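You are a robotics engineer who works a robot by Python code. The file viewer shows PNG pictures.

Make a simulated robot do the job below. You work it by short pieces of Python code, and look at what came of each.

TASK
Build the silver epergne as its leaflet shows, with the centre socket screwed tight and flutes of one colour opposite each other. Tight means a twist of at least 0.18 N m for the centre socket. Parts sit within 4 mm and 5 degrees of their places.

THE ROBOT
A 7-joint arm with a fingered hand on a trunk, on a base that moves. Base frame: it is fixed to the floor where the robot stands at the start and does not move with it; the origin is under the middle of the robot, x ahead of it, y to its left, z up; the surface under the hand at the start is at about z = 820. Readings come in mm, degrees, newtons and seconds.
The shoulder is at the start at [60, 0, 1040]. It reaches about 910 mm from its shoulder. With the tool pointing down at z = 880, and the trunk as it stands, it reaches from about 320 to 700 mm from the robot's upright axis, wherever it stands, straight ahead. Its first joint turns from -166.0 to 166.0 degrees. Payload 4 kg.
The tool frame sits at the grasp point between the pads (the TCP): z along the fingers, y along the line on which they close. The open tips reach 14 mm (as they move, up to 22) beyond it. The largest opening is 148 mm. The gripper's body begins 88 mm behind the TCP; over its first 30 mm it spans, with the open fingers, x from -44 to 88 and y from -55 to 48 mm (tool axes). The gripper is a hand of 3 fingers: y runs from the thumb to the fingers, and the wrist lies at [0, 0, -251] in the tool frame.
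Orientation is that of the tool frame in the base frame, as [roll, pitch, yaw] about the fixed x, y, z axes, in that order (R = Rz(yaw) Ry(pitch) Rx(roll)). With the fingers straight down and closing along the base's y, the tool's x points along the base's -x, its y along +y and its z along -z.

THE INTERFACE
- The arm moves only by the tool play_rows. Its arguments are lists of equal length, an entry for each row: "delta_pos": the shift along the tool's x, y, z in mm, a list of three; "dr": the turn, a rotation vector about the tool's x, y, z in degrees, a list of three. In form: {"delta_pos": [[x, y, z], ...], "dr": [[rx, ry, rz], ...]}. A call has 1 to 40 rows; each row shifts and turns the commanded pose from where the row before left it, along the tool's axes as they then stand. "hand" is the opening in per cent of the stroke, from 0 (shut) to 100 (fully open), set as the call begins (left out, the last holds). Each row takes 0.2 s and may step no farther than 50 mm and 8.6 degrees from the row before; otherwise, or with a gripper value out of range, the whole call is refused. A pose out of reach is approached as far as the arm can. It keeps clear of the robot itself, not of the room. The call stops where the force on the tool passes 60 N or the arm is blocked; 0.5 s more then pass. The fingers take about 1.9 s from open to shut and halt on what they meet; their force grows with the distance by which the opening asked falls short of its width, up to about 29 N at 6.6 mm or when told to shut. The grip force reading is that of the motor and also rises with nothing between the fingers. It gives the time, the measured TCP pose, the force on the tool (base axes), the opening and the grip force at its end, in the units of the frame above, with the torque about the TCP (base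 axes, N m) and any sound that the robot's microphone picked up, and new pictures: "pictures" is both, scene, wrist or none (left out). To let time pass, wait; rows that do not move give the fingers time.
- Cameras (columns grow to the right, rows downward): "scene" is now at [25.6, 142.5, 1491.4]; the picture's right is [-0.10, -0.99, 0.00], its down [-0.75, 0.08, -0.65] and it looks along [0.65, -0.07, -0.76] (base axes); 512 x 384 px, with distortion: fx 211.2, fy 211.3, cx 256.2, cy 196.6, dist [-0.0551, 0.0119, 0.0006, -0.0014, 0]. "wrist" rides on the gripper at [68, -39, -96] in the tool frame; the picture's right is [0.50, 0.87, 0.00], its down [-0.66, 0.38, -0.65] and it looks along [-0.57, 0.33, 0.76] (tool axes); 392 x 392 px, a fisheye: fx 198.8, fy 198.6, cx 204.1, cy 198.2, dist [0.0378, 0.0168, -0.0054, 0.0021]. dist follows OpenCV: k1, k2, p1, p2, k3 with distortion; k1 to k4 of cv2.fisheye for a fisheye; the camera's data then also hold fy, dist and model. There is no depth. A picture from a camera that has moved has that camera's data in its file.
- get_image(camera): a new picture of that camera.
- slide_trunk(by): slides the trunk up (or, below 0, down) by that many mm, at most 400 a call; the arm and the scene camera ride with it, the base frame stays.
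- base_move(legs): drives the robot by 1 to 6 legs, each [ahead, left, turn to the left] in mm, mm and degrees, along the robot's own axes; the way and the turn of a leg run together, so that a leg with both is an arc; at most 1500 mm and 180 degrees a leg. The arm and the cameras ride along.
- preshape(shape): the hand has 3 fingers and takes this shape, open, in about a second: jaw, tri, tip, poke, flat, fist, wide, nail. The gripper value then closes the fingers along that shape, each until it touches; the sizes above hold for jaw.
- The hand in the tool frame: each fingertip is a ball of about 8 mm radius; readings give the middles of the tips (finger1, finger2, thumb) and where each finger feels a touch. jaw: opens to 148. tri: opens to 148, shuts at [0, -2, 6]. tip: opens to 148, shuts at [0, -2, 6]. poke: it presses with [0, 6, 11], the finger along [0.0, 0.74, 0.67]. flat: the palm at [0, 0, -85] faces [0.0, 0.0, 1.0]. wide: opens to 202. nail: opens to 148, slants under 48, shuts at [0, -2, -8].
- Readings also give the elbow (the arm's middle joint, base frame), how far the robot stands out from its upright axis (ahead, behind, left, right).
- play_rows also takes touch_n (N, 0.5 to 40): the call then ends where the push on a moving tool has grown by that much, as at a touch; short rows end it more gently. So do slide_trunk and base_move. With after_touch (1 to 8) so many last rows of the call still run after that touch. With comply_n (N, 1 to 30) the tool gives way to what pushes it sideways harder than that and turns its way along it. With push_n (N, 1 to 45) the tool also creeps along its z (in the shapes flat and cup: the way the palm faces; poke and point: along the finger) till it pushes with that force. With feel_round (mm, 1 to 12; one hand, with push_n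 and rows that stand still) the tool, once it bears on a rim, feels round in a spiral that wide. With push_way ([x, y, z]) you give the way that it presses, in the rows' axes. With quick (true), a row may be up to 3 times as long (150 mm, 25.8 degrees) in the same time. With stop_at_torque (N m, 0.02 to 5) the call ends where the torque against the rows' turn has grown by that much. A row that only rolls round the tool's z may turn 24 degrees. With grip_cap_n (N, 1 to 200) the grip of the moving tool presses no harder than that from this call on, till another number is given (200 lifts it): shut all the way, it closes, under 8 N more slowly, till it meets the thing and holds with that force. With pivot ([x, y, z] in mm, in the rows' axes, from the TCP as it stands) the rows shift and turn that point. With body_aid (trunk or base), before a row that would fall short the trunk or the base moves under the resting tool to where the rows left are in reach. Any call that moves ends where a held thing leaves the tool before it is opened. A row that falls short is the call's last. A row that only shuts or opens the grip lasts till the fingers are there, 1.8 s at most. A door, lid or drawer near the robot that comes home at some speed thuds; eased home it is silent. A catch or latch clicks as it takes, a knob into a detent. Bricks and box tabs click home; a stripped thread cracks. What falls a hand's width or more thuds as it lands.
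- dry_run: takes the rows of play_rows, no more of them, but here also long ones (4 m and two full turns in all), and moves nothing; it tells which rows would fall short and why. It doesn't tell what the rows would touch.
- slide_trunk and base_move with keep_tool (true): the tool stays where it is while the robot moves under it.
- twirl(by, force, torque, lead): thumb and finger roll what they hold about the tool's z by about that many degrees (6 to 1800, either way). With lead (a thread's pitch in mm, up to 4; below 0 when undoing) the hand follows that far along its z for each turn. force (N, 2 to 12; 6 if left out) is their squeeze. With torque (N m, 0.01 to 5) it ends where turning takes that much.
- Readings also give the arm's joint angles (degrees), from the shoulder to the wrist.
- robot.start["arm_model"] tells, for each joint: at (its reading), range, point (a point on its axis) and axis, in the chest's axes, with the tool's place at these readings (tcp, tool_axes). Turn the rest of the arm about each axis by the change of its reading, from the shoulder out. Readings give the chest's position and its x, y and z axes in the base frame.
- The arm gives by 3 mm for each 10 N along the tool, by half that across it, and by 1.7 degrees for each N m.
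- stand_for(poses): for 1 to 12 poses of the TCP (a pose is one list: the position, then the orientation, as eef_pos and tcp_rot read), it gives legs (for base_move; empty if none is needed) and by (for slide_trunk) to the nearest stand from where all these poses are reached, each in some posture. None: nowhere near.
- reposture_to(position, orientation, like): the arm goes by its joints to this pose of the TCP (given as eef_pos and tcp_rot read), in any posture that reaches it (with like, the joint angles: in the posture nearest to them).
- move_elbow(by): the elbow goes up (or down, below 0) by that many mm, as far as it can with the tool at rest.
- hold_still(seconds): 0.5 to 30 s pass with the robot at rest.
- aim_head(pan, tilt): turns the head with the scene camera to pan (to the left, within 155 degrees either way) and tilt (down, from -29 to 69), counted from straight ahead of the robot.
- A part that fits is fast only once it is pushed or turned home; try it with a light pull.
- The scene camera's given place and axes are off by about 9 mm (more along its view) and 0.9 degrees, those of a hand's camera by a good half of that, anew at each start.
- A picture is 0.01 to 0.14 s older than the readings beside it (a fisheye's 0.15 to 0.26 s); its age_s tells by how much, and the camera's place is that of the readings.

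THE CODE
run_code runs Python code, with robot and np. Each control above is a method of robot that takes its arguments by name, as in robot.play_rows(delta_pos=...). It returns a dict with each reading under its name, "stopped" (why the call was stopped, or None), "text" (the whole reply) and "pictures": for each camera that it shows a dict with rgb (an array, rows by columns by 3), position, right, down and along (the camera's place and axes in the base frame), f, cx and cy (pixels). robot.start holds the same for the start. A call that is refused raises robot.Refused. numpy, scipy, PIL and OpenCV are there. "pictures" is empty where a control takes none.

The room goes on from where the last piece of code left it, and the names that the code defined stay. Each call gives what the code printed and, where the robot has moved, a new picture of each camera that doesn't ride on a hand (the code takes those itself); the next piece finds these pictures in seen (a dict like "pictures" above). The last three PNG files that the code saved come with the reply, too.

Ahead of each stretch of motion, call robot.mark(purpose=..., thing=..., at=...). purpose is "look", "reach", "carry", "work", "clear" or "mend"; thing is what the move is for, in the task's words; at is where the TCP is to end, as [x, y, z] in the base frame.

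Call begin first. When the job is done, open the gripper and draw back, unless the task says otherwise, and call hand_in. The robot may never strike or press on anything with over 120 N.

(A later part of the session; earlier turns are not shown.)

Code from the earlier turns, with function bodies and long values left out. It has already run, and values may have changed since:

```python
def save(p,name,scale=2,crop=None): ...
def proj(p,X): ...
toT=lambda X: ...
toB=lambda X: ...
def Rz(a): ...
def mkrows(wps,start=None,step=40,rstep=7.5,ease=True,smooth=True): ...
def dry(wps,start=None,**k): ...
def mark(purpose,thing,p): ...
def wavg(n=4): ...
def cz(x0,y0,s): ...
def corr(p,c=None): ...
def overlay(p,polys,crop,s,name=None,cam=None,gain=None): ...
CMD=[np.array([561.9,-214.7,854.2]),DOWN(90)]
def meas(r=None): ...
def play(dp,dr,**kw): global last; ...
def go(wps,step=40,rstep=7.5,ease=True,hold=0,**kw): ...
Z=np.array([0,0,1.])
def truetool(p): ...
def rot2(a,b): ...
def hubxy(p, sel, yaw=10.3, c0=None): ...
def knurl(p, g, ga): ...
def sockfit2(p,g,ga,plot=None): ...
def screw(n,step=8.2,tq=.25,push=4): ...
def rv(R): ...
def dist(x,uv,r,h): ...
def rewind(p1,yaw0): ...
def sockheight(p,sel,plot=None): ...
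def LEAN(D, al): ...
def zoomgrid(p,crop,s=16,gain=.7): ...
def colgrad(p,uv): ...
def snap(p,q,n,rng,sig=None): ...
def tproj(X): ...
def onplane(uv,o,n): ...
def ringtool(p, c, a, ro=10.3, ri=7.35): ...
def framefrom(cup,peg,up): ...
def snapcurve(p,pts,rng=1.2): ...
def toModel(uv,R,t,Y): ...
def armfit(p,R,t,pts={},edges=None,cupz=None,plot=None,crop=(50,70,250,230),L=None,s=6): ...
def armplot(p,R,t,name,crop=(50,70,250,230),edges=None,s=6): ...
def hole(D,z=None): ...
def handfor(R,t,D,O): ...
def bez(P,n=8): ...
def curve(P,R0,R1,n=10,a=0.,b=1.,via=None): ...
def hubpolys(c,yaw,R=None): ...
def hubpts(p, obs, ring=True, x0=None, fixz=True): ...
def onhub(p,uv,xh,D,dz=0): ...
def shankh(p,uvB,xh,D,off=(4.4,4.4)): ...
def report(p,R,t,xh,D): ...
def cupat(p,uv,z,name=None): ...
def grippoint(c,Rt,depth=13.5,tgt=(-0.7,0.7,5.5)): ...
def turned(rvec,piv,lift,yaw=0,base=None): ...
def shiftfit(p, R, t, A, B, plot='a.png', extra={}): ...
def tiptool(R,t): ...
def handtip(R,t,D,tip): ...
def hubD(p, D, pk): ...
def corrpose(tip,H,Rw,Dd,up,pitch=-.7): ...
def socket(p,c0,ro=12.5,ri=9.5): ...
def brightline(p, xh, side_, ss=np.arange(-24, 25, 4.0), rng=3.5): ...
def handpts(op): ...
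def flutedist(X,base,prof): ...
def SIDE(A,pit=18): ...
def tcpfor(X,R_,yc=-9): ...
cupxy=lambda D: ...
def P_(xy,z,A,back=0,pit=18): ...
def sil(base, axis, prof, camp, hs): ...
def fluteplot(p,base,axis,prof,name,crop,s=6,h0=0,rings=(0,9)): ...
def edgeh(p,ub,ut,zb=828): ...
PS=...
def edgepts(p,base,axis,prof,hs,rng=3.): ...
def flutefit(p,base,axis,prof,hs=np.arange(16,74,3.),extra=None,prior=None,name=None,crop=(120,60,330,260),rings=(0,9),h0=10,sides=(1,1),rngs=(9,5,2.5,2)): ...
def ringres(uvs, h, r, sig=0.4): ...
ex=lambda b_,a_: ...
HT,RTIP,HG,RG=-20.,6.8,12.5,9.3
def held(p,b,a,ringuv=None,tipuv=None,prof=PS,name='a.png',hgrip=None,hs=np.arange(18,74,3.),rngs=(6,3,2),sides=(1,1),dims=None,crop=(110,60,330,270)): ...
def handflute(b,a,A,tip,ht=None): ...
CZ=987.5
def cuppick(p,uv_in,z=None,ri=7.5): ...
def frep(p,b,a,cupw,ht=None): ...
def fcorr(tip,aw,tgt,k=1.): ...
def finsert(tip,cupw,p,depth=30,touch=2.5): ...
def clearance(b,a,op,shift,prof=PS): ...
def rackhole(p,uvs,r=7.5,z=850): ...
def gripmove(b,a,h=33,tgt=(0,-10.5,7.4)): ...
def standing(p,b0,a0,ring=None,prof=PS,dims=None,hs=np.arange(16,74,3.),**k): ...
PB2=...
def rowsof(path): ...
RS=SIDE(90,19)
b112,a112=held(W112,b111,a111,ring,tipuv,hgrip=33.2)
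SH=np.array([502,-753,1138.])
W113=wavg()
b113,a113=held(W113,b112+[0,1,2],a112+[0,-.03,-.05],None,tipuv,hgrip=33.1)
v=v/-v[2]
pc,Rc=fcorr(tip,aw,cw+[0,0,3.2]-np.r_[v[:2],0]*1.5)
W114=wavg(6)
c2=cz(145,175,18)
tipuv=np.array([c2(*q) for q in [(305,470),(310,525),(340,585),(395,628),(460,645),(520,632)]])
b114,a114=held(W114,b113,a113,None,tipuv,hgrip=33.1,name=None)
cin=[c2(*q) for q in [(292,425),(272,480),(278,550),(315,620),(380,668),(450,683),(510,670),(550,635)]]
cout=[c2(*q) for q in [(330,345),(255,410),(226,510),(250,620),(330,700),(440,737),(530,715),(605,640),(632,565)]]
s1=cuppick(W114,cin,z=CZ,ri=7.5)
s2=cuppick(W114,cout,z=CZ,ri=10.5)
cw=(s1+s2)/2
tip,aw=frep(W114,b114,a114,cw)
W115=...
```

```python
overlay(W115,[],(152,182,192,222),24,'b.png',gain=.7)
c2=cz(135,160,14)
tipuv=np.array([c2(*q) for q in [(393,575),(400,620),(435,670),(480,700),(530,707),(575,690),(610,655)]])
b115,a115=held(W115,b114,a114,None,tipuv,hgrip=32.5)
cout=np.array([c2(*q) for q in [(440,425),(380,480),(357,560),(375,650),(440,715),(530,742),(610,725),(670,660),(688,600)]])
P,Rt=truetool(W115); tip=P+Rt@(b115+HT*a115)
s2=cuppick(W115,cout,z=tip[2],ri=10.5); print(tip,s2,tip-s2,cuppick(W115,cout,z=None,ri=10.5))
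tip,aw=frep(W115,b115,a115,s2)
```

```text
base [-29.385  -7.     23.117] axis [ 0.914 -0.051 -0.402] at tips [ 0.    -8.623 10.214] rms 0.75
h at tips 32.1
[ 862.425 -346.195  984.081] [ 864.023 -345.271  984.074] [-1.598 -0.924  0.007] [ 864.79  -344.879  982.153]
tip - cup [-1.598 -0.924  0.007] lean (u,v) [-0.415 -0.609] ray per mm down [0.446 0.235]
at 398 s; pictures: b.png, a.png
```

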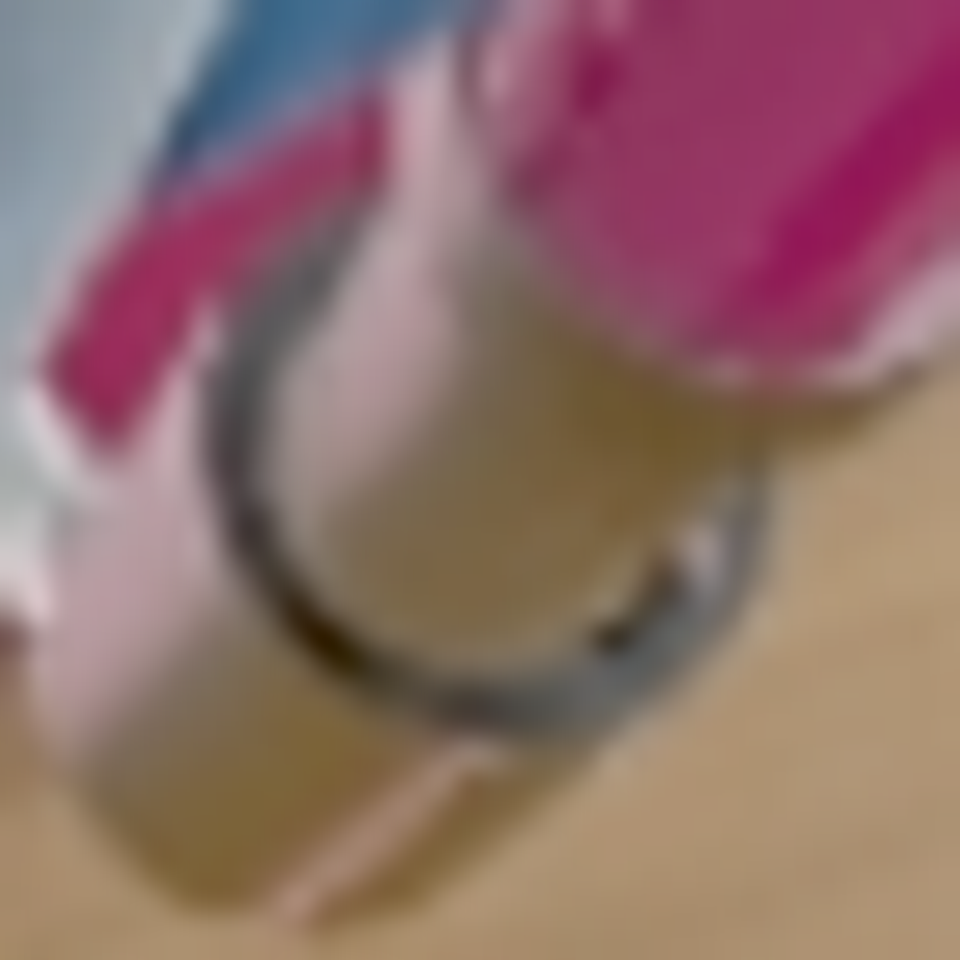

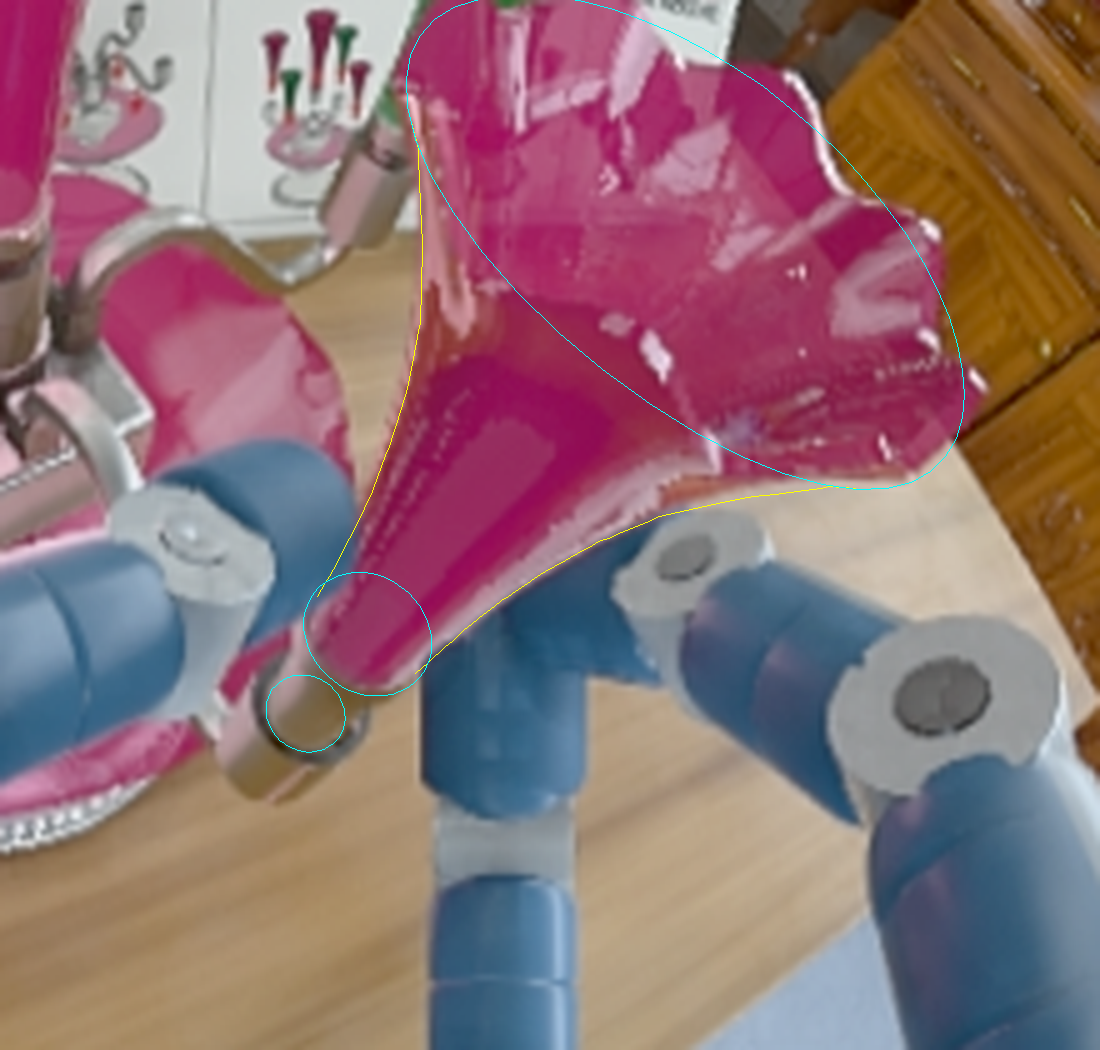

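```python
steps=[[.4,.2,1.5],[1.2,.7,0],[0,0,-1],[0,0,-1],[0,0,-1.5],[0,0,-2]]+[[0,0,-2.5]]*6+[[0,0,-1.5]]*8
m0=meas()[0]
mark('carry','red flute',CMD[0]+[1.6,.9,-26])
play([list(CMD[1].T@np.array(s,float)) for s in steps],[[0,0,0]]*len(steps),touch_n=2.2,pictures='none'); print('went',meas()[0]-m0)
W116=wavg(6)
overlay(W116,[],(135,160,205,230),14,'b.png',gain=.7)
overlay(W116,[],(0,0,392,392),3,'a.png',gain=.7)
```

```text
t 402.2 stopped: stopped in row 17: the force on the tool changed by as much as was asked; the commanded pose now lies on the row's line, as far along as the tool got | pT [ 866.035 -356.782 1016.7  ] z [0.624, 0.678, -0.389] yaw -43.9 | F_T [ 0.918 -0.088  1.2  ] M [0.03, 0.03, -0.01] gap 19.0 grip 9.0
    {'shape': 'jaw', 'fingertips': [[7.0, 4.5, 5.9], [-3.9, 3.7, 4.8], [-0.2, -26.2, 4.4]], 'touch': [None, None, [1.1, -21.2, 6.5]], 'joint angles': [104.0, 66.2, 73.4, 137.6, 18.4, -63.9, 24.7], "joints allow a turn about the tool's z of": [200.0, -360.0], 'stopped in row 17': "the force on the tool changed by as much as was asked; the commanded pose now lies on the row's line, as far along as the tool got"}
    cmd [ 864.227 -356.31  1008.811] meas-cmd [ 1.592 -0.505  7.245] [-0.0, 0.04, 0.03]
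    resynced
went [  3.192   0.395 -23.755]
at 402 s; pictures: scene, b.png, a.png
```

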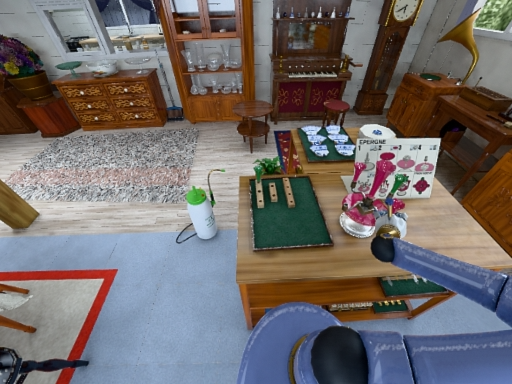

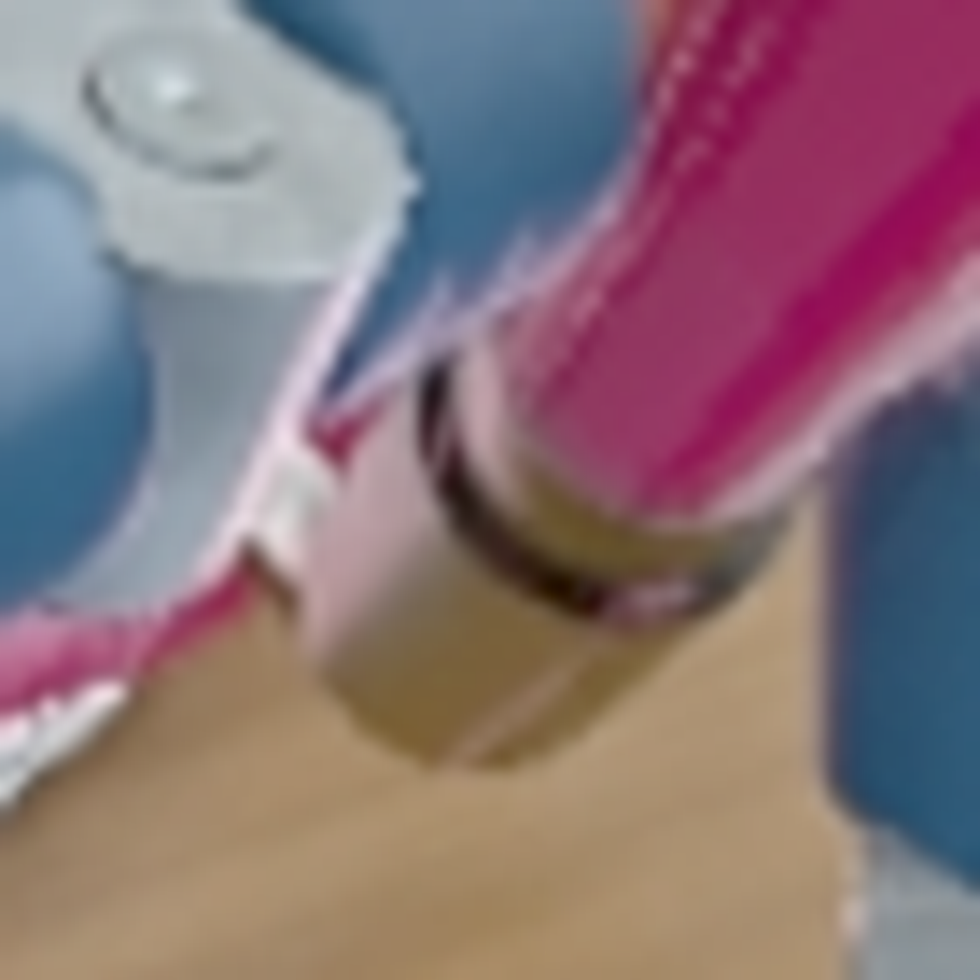

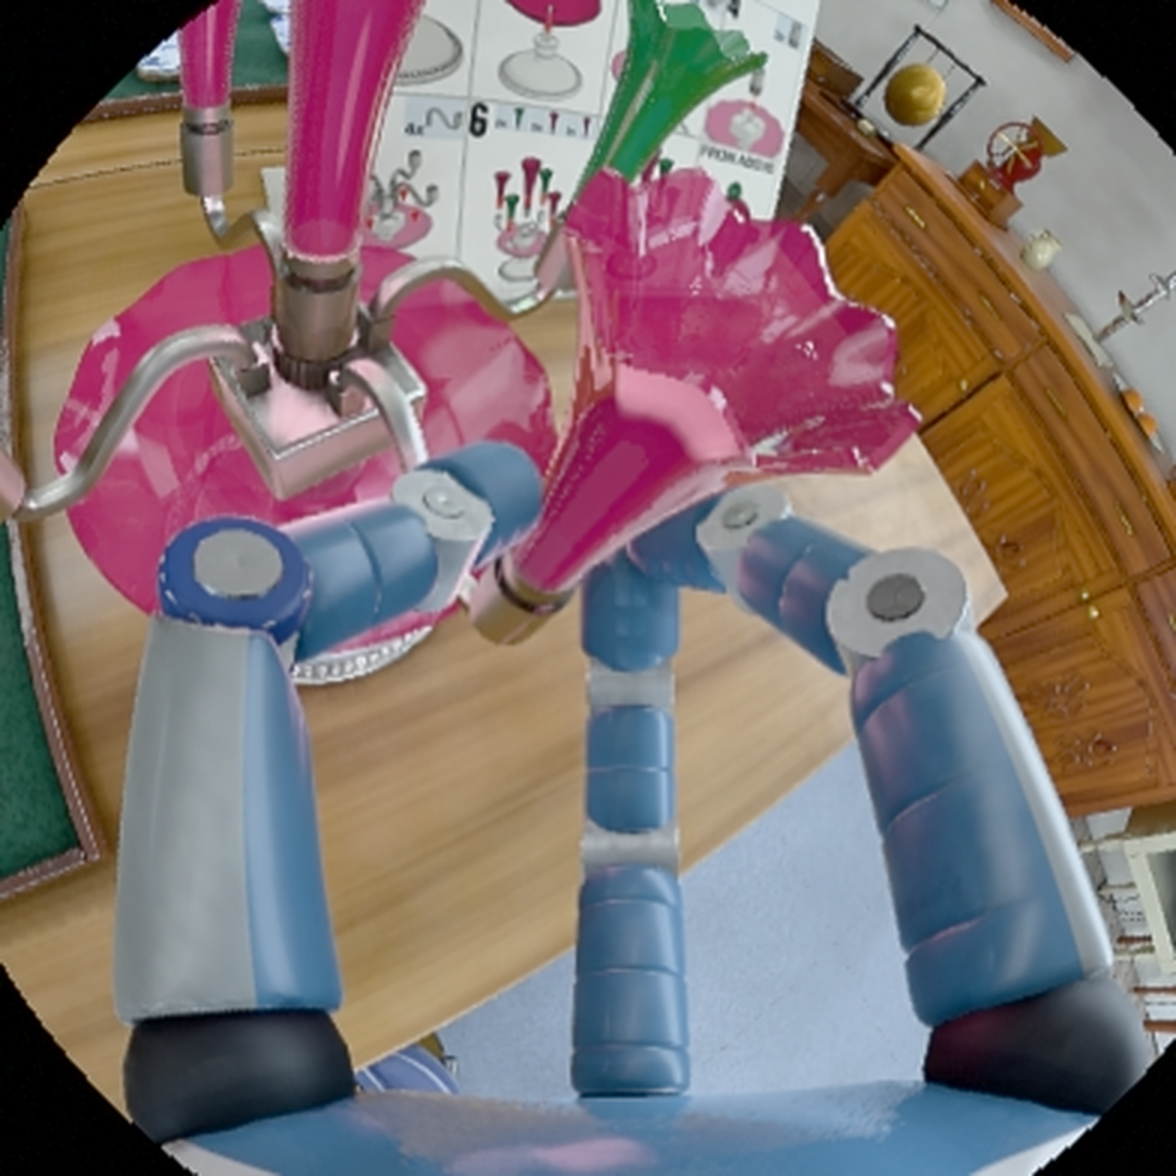

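```python
def handballs(p,R,op):
    B=[(p+R@c_,r) for F in handpts(op) for c_,r in F]
    B+=[(p+R@np.array([68,-39,-96.]),26)]
    B+=[(p+R@np.array([x,y,z]),22) for x in(-22,22) for y in(-30,26) for z in(-110,-150)]
    return B
def fl_clear(p,R,op,flutes):
    out={}
    B=handballs(p,R,op)
    for k,(xy,z0,prof) in flutes.items():
        pr_=prof+[z0-852,0]
        if k.startswith('cup'): pr_=np.array([[950,10.5],[988,10.5]])
        out[k]=int(min(flutedist(X,np.array(xy),pr_)-r for X,r in B))
    return out
FLS={'big':((844.5,-236.5),985,PB2),'near':((864,-344.5),981,PS),'far':((826,-131),981,PS),'right':((951.5,-218.5),981,PS),'cupL':((738,-254),981,PS)}
p0,R0=CMD[0].copy(),CMD[1].copy()
pr=p0+R0@[-5,1.5,-46]
G3=tcpfor([413.5,60,884],RS,-10.5)+[1,0,1]-RS[:,2]*1.5
PRE=G3-RS[:,2]*58
path=curve([pr,pr+[-60,20,45],[620,-240,1100],[430,-140,1000],PRE],R0,RS,n=16,a=.3,b=.9)
for s in (0,.25,.5,.75,1): print(fl_clear(p0+(pr-p0)*s,R0,35,FLS))
for q,R_ in path: print(np.round(q),int(np.linalg.norm(q-R_[:,2]*251-SH)),fl_clear(q,R_,35,FLS))
d=dry([(pr,R0)]+path,start=CMD,step=40)
```

```text
{'big': 74, 'near': 6, 'far': 175, 'right': 122, 'cupL': 99}
{'big': 82, 'near': 6, 'far': 181, 'right': 132, 'cupL': 104}
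{'big': 91, 'near': 9, 'far': 188, 'right': 141, 'cupL': 109}
{'big': 100, 'near': 13, 'far': 195, 'right': 151, 'cupL': 114}
{'big': 110, 'near': 20, 'far': 203, 'right': 162, 'cupL': 119}
[ 819. -383. 1040.] 256 {'big': 107, 'near': 12, 'far': 195, 'right': 163, 'cupL': 110}
[ 798. -371. 1049.] 253 {'big': 105, 'near': 15, 'far': 186, 'right': 166, 'cupL': 98}
[ 773. -355. 1056.] 255 {'big': 102, 'near': 33, 'far': 177, 'right': 172, 'cupL': 86}
[ 745. -337. 1061.] 261 {'big': 99, 'near': 61, 'far': 172, 'right': 183, 'cupL': 78}
[ 714. -316. 1064.] 271 {'big': 104, 'near': 95, 'far': 171, 'right': 200, 'cupL': 73}
[ 682. -293. 1063.] 278 {'big': 121, 'near': 132, 'far': 166, 'right': 222, 'cupL': 67}
[ 648. -268. 1059.] 290 {'big': 143, 'near': 170, 'far': 170, 'right': 250, 'cupL': 76}
[ 613. -242. 1052.] 305 {'big': 172, 'near': 210, 'far': 183, 'right': 281, 'cupL': 100}
[ 579. -215. 1042.] 324 {'big': 207, 'near': 248, 'far': 203, 'right': 313, 'cupL': 130}
[ 546. -187. 1029.] 346 {'big': 240, 'near': 283, 'far': 227, 'right': 346, 'cupL': 162}
[ 514. -158. 1013.] 372 {'big': 275, 'near': 311, 'far': 253, 'right': 378, 'cupL': 192}
[ 486. -129.  995.] 400 {'big': 309, 'near': 337, 'far': 280, 'right': 407, 'cupL': 215}
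[462. -99. 975.] 431 {'big': 331, 'near': 358, 'far': 302, 'right': 428, 'cupL': 232}
[443. -68. 953.] 464 {'big': 347, 'near': 379, 'far': 319, 'right': 441, 'cupL': 243}
[430. -35. 930.] 501 {'big': 360, 'near': 402, 'far': 332, 'right': 455, 'cupL': 257}
[425.  -1. 906.] 541 {'big': 372, 'near': 425, 'far': 341, 'right': 469, 'cupL': 273}
18 rows: would fall short: row 3 (row 3: joint 4 at its end (1 is at the shoulder); short by 39.0 mm and 0.0 degrees; another posture of the arm reaches the last pose; with body_aid the robot looks for a place from which the rows are in reach)
fingertips at the last pose, as now bent (base frame): [[406.0, 140.0, 910.0], [406.0, 136.0, 900.0], [377.0, 128.0, 904.0]]
at 402 s; pictures: scene
```

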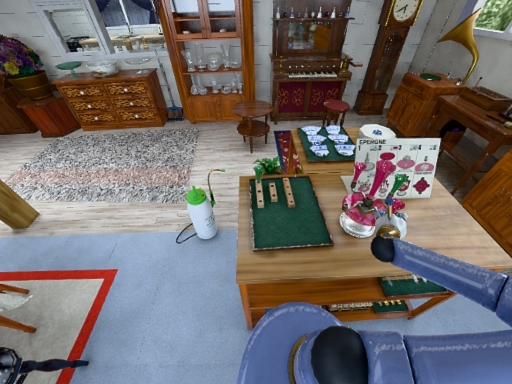

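```python
Rr=Rz(-7)@R0; ax=np.array([864,-344.5,0.])
pr=p0+R0@[-6,1.5,-47]; pr=ax+Rz(-7)@(pr-ax)
path=curve([pr,pr+[-70,30,22],[640,-210,1105],[430,-130,1000],PRE],Rr,RS,n=16,a=.3,b=.92)
first=[(p0+R0@[-3,1.5,-14],R0),(pr,Rr)]
for s in (.25,.5,.75,1): print(fl_clear(first[0][0]+(pr-first[0][0])*s,Rz(-7*s)@R0,35,FLS))
print(np.linalg.norm(pr-Rr[:,2]*251-SH))
for q,R_ in path: print(np.round(q),int(np.linalg.norm(q-R_[:,2]*251-SH)),fl_clear(q,R_,35,FLS))
d=dry(first+path,start=CMD,step=40)
```

```text
{'big': 90, 'near': 9, 'far': 187, 'right': 142, 'cupL': 106}
{'big': 95, 'near': 12, 'far': 191, 'right': 150, 'cupL': 107}
{'big': 100, 'near': 16, 'far': 194, 'right': 157, 'cupL': 108}
{'big': 105, 'near': 21, 'far': 198, 'right': 165, 'cupL': 110}
264.38678164986004
[ 812. -377. 1035.] 262 {'big': 102, 'near': 17, 'far': 189, 'right': 166, 'cupL': 99}
[ 790. -363. 1041.] 265 {'big': 99, 'near': 21, 'far': 178, 'right': 167, 'cupL': 84}
[ 767. -345. 1047.] 273 {'big': 99, 'near': 39, 'far': 167, 'right': 172, 'cupL': 70}
[ 740. -324. 1052.] 286 {'big': 96, 'near': 67, 'far': 160, 'right': 182, 'cupL': 63}
[ 712. -301. 1055.] 301 {'big': 102, 'near': 100, 'far': 160, 'right': 198, 'cupL': 58}
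[ 681. -276. 1056.] 309 {'big': 118, 'near': 136, 'far': 156, 'right': 219, 'cupL': 56}
[ 649. -251. 1053.] 320 {'big': 141, 'near': 174, 'far': 159, 'right': 246, 'cupL': 70}
[ 616. -225. 1048.] 333 {'big': 171, 'near': 214, 'far': 173, 'right': 277, 'cupL': 98}
[ 583. -198. 1039.] 350 {'big': 206, 'near': 252, 'far': 195, 'right': 309, 'cupL': 130}
[ 550. -172. 1028.] 369 {'big': 240, 'near': 288, 'far': 221, 'right': 343, 'cupL': 164}
[ 519. -145. 1013.] 390 {'big': 275, 'near': 317, 'far': 248, 'right': 377, 'cupL': 195}
[ 490. -118.  995.] 415 {'big': 311, 'near': 342, 'far': 277, 'right': 407, 'cupL': 218}
[465. -90. 975.] 441 {'big': 334, 'near': 364, 'far': 301, 'right': 430, 'cupL': 236}
[444. -62. 953.] 471 {'big': 350, 'near': 383, 'far': 321, 'right': 445, 'cupL': 247}
[431. -33. 930.] 504 {'big': 360, 'near': 403, 'far': 331, 'right': 455, 'cupL': 257}
[425.  -1. 906.] 541 {'big': 372, 'near': 425, 'far': 341, 'right': 469, 'cupL': 273}
18 rows: every row is in reach
fingertips at the last pose, as now bent (base frame): [[406.0, 141.0, 910.0], [406.0, 136.0, 900.0], [377.0, 128.0, 903.0]]
at 402 s; pictures: scene
```

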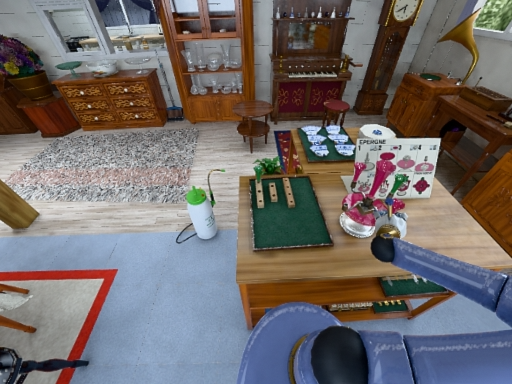

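```python
mark('clear','red flute',pr)
dp,dr=mkrows(first,start=CMD,step=13)
play([[0,0,0],[0,.5,0],[0,.5,0]]+[list(np.array(dp[0])-[0,1,0])]+dp[1:],[[0,0,0]]*3+dr,hand=35,pictures='none')
W117=wavg(); overlay(W117,[],(0,0,392,392),3,'b.png',gain=.7)
print(fl_clear(*meas(),35,FLS))
d=dry(path,start=CMD,step=40)
```

```text
t 405.7 stopped: None | pT [ 829.268 -387.42  1028.6  ] z [0.7, 0.598, -0.39] yaw -50.8 | F_T [ 0.188  0.254 -0.1  ] M [0.0, 0.01, -0.03] gap 51.8 grip 0.1
    {'shape': 'jaw', 'fingertips': [[28.9, 17.3, 5.8], [-29.6, 17.3, 6.2], [-0.3, -34.1, 6.4]], 'joint angles': [101.2, 63.7, 76.7, 146.0, 25.3, -79.3, 30.4], "joints allow a turn about the tool's z of": [190.0, -260.0]}
    cmd [ 830.246 -387.372 1028.762] meas-cmd [-0.947 -0.116 -0.23 ] [0.19, 0.12, 0.07]
{'big': 106, 'near': 21, 'far': 198, 'right': 166, 'cupL': 110}
17 rows: every row is in reach
fingertips at the last pose, as now bent (base frame): [[415.0, 151.0, 930.0], [421.0, 133.0, 875.0], [370.0, 126.0, 903.0]]
at 406 s; pictures: scene, b.png
```

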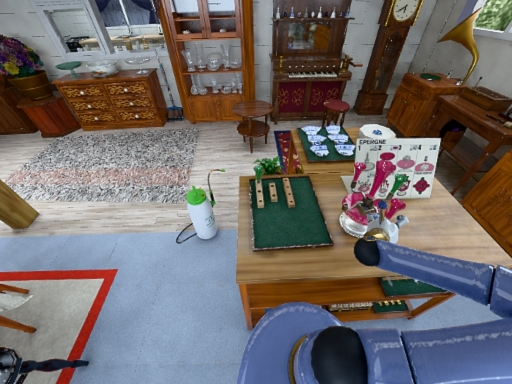

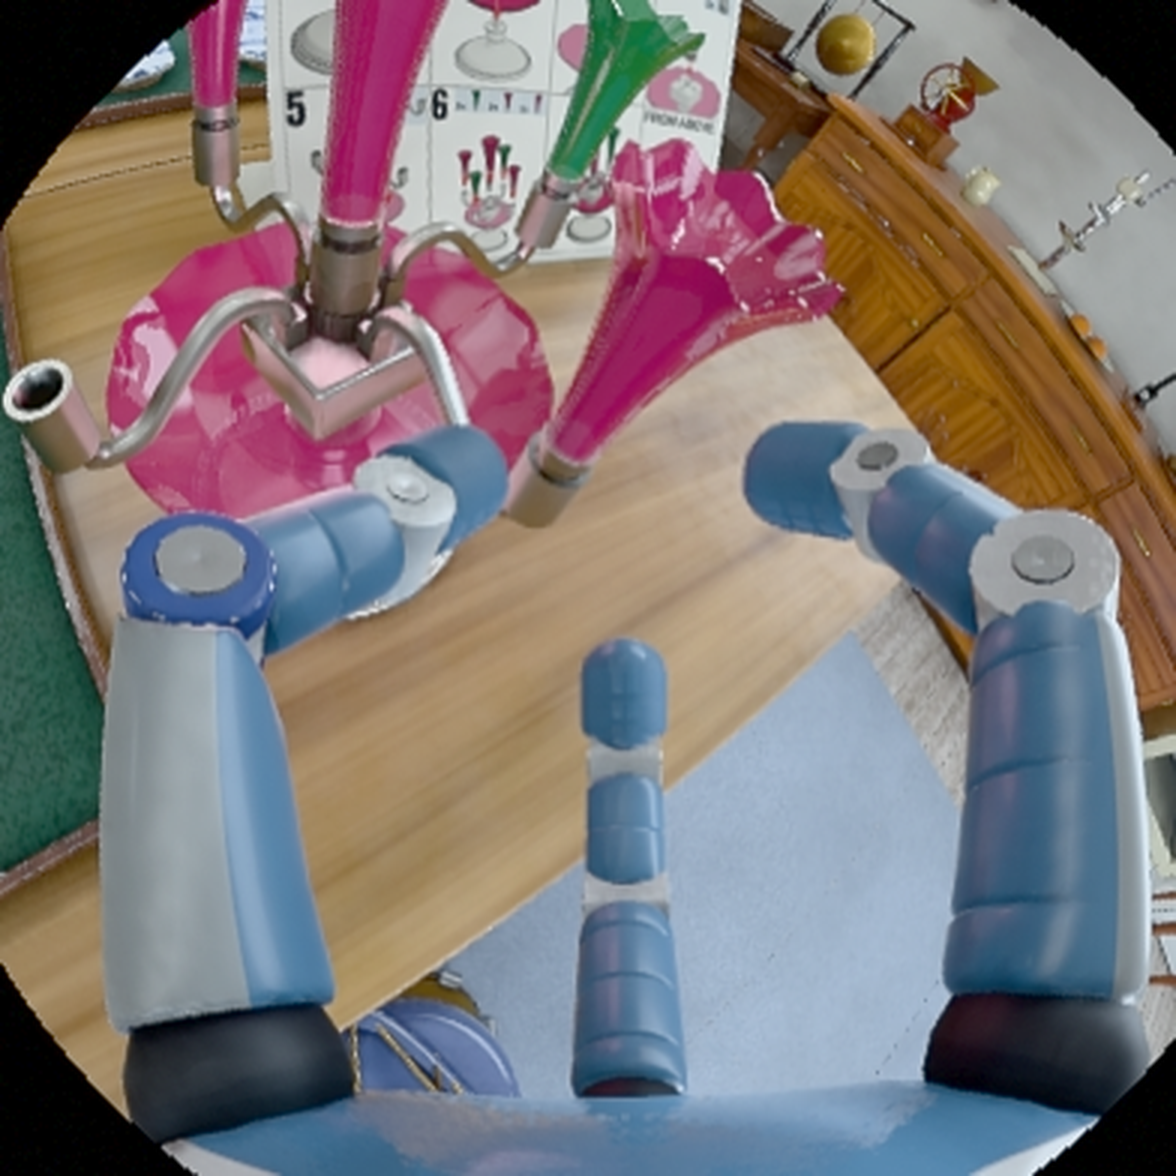

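```python
dp,dr=rowsof([(CMD[0]+(path[0][0]-CMD[0])*.45,CMD[1])]+path[:-1]+[(path[-2][0]*.3+PRE*.7,RS),(PRE,RS)])
d=robot.dry_run(delta_pos=dp,dr=dr); print(d['text']); assert 'every row is in reach' in d['text']
mark('reach','green flute',PRE)
play(dp+[[0,0,0]],dr+[[0,0,0]],hand=36,pictures='none')
W118=wavg(); save(W118,'a.png',2)
q=proj(corr(W118),toB(np.array([414,59,850.]))); x0,y0=int(q[0]-22),int(q[1]-28); print(x0,y0)
overlay(W118,[],(x0,y0,x0+50,y0+50),18,'c.png',gain=.7)
```

```text
every row is in reach
fingertips at the last pose, as now bent (base frame): [[415.0, 151.0, 931.0], [421.0, 133.0, 875.0], [370.0, 126.0, 903.0]]
t 409.6 stopped: None | pT [426.32   -0.147 905.2  ] z [0.002, 0.945, -0.327] yaw -0.1 | F_T [0.188 0.254 0.1  ] M [0.01, 0.01, -0.03] gap 53.3 grip 0.1
    {'shape': 'jaw', 'fingertips': [[30.4, 17.0, 5.9], [-29.6, 17.3, 6.2], [0.1, -35.6, 6.6]], 'joint angles': [27.9, 87.2, 61.3, 82.9, 8.5, -48.9, 21.0], "joints allow a turn about the tool's z of": [190.0, -360.0]}
    cmd [425.     -1.459 906.162] meas-cmd [ 1.331  1.138 -0.605] [-0.07, -0.04, -0.11]
154 129
at 410 s; pictures: scene, a.png, c.png
```

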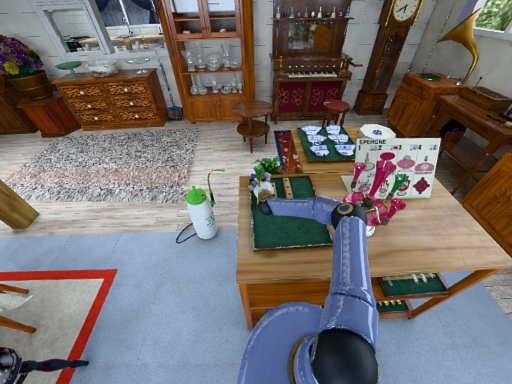

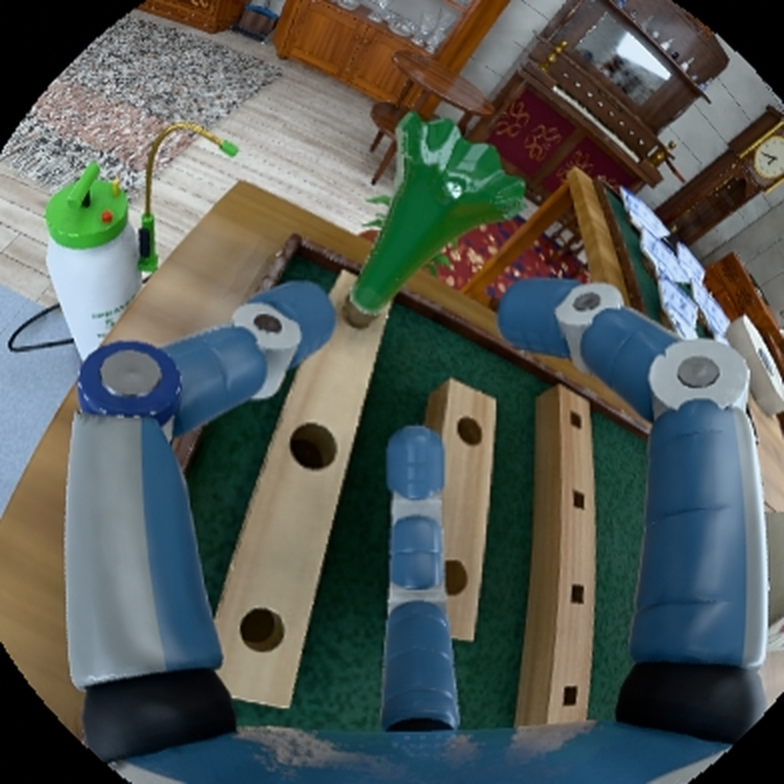

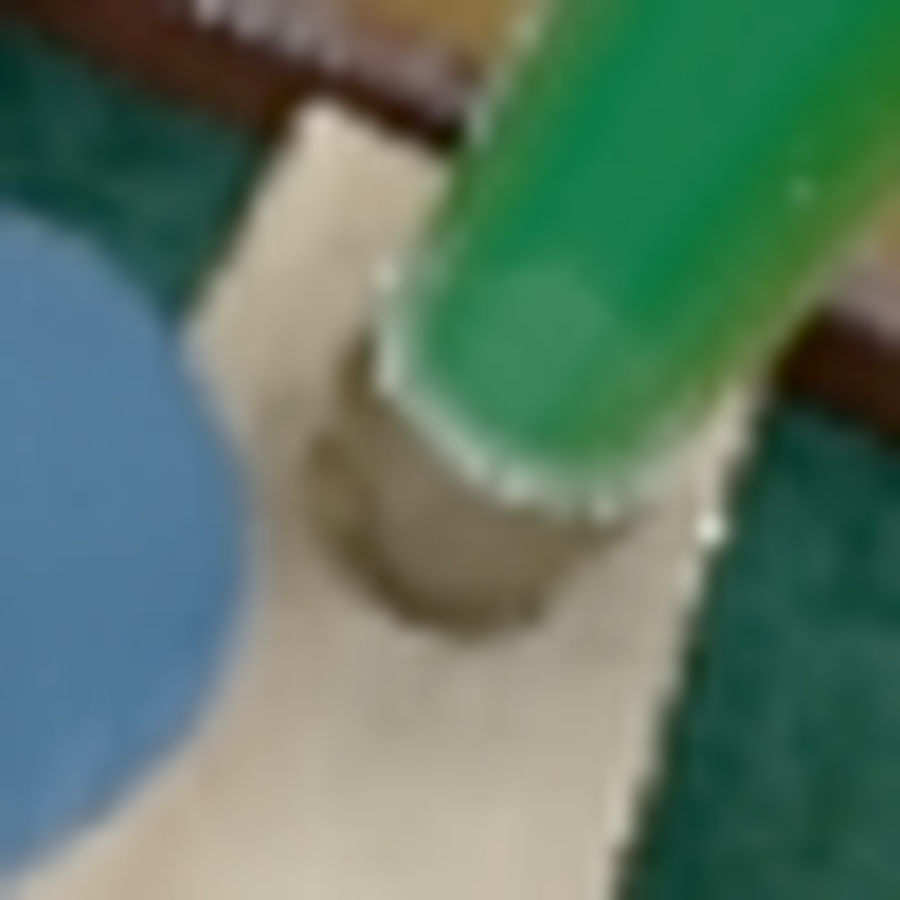

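```python
c1=cz(154,129,18)
h3=rackhole(W118,[c1(*q) for q in [(308,450),(305,510),(340,570),(400,622),(470,642),(525,628),(552,595)]],r=7.5)
P,Rt=truetool(W118); b118=Rt.T@(h3-P); a118=Rt.T@Z
bb,aa=standing(W118,b118,a118,crop=(150,40,290,180))
print(b118+33*a118,bb+33*aa)
dl=gripmove(b118,a118)+CMD[1].T@np.array([.7,.5,0])+[0,0,-.5]; print(dl,[clearance(b118,a118,36,dl*s) for s in (.5,.7,.85,1)])
assert abs(dl[1])<5 and 52<dl[2]<64
pG=CMD[0]+CMD[1]@dl
mark('reach','green flute',pG)
go([(CMD[0]+CMD[1]@(dl*[1,1,.35]),CMD[1]),(pG,CMD[1])],step=10,touch_n=3,pictures='none')
W119=wavg()
overlay(W119,[],(148,168,203,223),16,'b.png',gain=.7)
overlay(W119,[],(60,30,390,330),3,'a.png',gain=.7)
```

```text
hole [414.8    59.395] [ 0.3  0.  -0.3  0.   0.2  0.2 -0.2]
base [-30.21  -11.502  78.677] axis [ 0.946  0.002 -0.325] at tips [  0.    -11.445  68.309] rms 0.81
lean [0.123 0.132]
[ -0.308 -12.095  65.101] [  1.003 -11.443  67.965]
[-0.146 -0.895 57.674] [[np.float64(9.6), np.float64(31.8), np.float64(18.5)], [np.float64(6.5), np.float64(23.6), np.float64(11.4)], [np.float64(6.3), np.float64(18.5), np.float64(7.7)], [np.float64(5.9), np.float64(14.7), np.float64(6.1)]]
t 412.3 stopped: None | pT [424.668  54.96  885.4  ] z [0.005, 0.945, -0.327] yaw -0.3 | F_T [-0.911 -0.861 -0.2  ] M [0.01, -0.03, -0.01] gap 53.3 grip 0.0
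    {'shape': 'jaw', 'fingertips': [[30.4, 17.0, 5.9], [-29.6, 17.3, 6.2], [0.1, -35.6, 6.6]], 'joint angles': [19.9, 91.7, 60.2, 63.0, 9.5, -38.2, 20.0], "joints allow a turn about the tool's z of": [190.0, -360.0]}
    cmd [424.105  53.026 887.247] meas-cmd [ 1.079  1.818 -1.176] [-0.05, -0.03, -0.22]
at 412 s; pictures: scene, b.png, a.png
```

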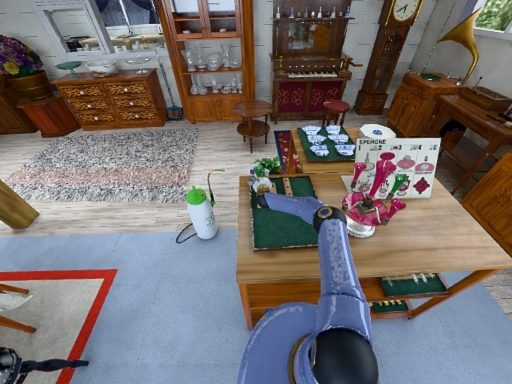

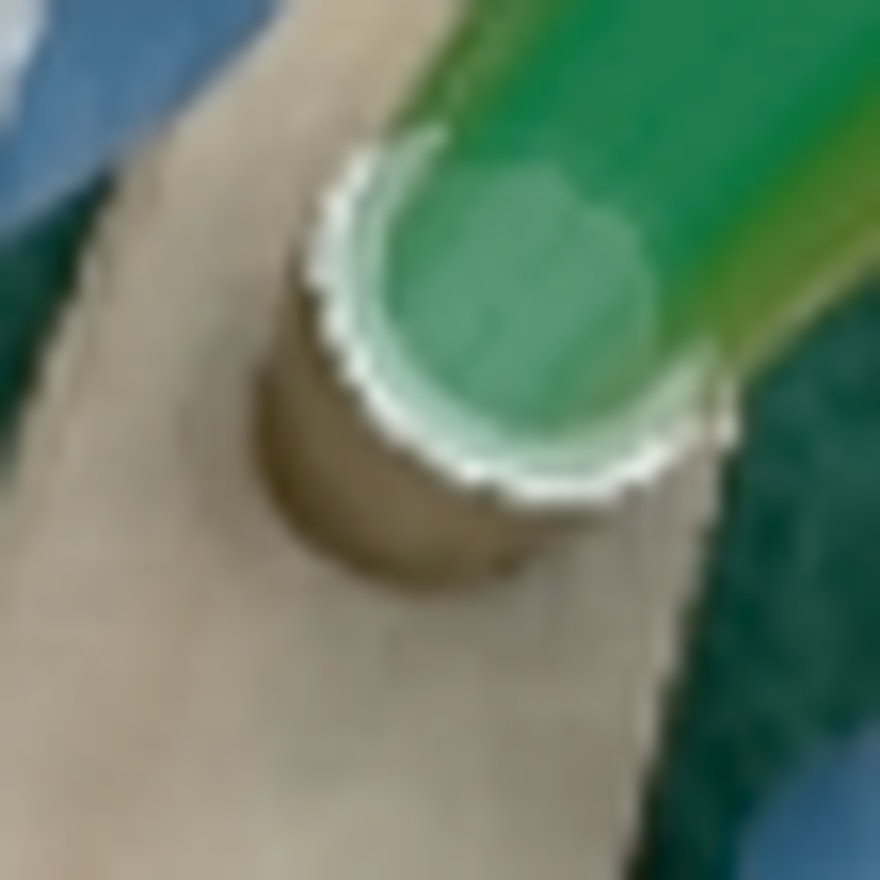

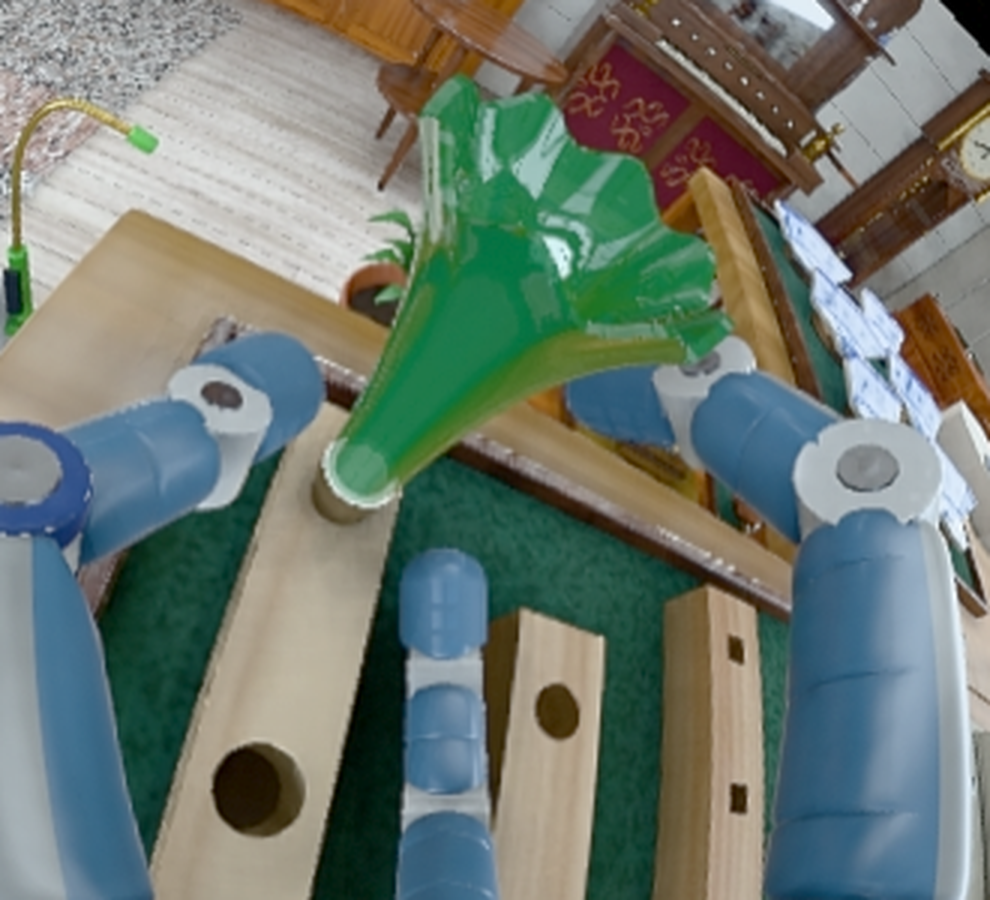

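```python
c1=cz(148,168,16)
h3b=rackhole(W119,[c1(*q) for q in [(255,370),(250,435),(275,505),(335,565),(420,597),(490,588),(535,555)]],r=7.5)
ring=np.array([c1(*q) for q in [(360,145),(318,200),(304,270),(330,355),(390,435),(470,488),(560,507),(640,490),(700,448)]])
P,Rt=truetool(W119); b119=Rt.T@(h3b-P); a119=Rt.T@Z
bb,aa=standing(W119,b119,a119,ring=ring,crop=(140,40,320,220))
print(P,b119+33*a119,bb+33*aa)
```

```text
hole [415.386  61.375] [ 0.2  0.  -0.  -0.1  0.   0.1  0.1]
base [-28.633 -10.236  18.987] axis [ 0.94  -0.006 -0.341] at tips [  0.   -10.43   8.59] rms 0.73
lean [-0.36  -0.889]
[425.684  53.089 884.38 ] [  1.391 -10.322   8.254] [  2.385 -10.446   7.724]
at 412 s; pictures: a.png
```

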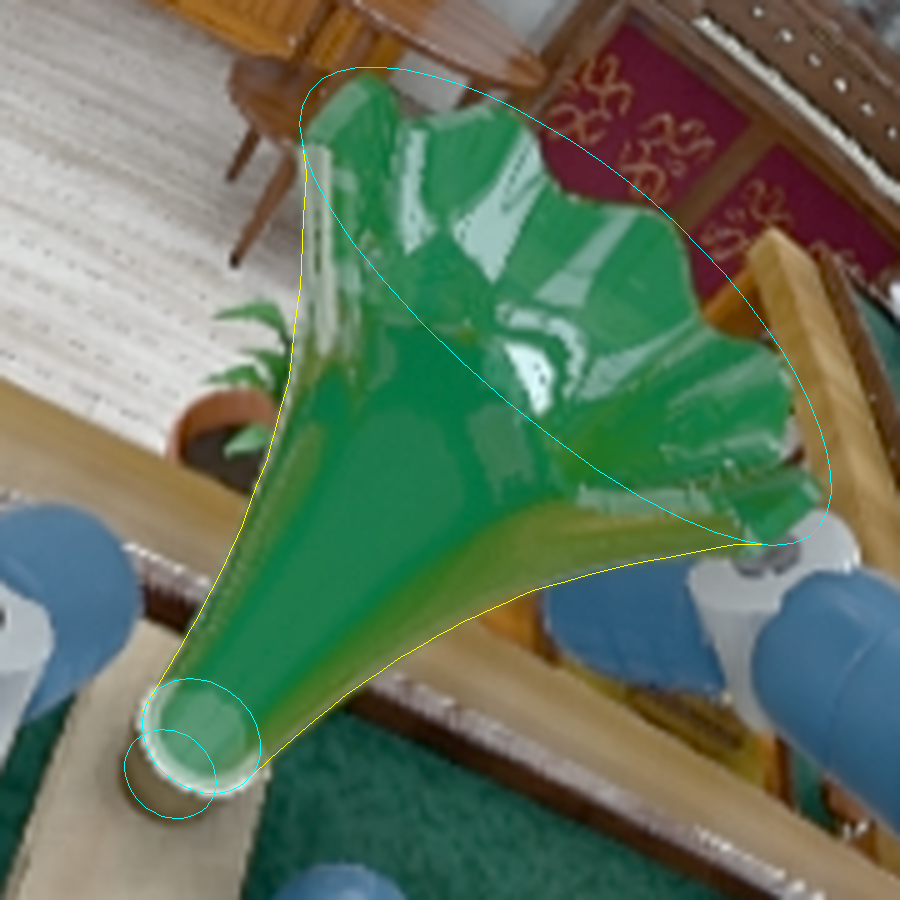

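```python
play([[1.3,0,1.5]]+[[0,0,0]]*12,[[0,0,0]]*13,hand=0,grip_cap_n=9,pictures='none')
W120=wavg()
b120,a120=standing(W120,bb+[-1.3,0,-1.5],aa,crop=(140,40,320,220)); print(b120+33*a120)
```

```text
t 415.0 stopped: None | pT [423.903  55.84  885.6  ] z [0.003, 0.945, -0.327] yaw -0.2 | F_T [ 0.411 -0.029 -0.3  ] M [-0.02, -0.0, -0.01] gap 20.9 grip 8.7
    {'mean force': [-0.27, -0.12, 0.18], 'shape': 'jaw', 'fingertips': [[7.3, 5.9, 5.1], [-5.5, 5.6, 4.9], [0.2, -25.9, 5.8]], 'touch': [[6.3, 0.5, 3.3], [-5.1, 0.4, 3.9], [0.8, -19.5, 4.9]], 'joint angles': [19.6, 91.7, 60.1, 62.4, 9.9, -37.8, 19.8], "joints allow a turn about the tool's z of": [190.0, -360.0]}
    cmd [424.105  54.867 887.988] meas-cmd [ 0.527  1.11  -1.879] [-0.12, -0.02, -0.16]
base [-30.29   -7.226  21.083] axis [ 0.944 -0.032 -0.327] at tips [ 0.    -8.268 10.579] rms 1.25
lean [-1.794 -0.048]
[ 0.872 -8.298 10.276]
at 415 s; pictures: scene, a.png
```

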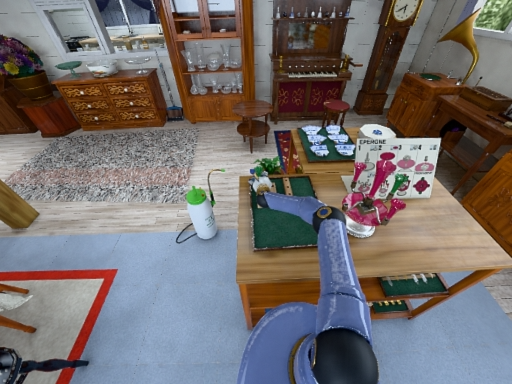

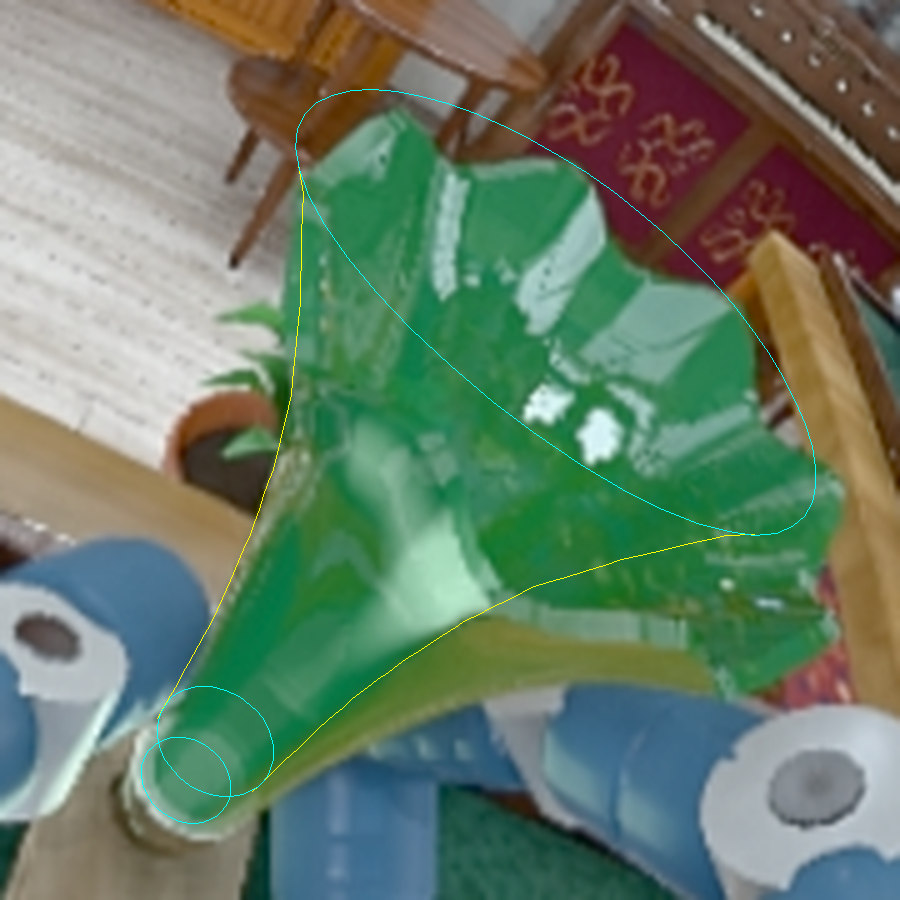

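```python
overlay(W120,[],(0,0,392,392),3,'b.png',gain=.7)
overlay(W120,[],(148,168,208,228),16,'c.png',gain=.7)
```

```text
at 415 s; pictures: b.png, c.png
```

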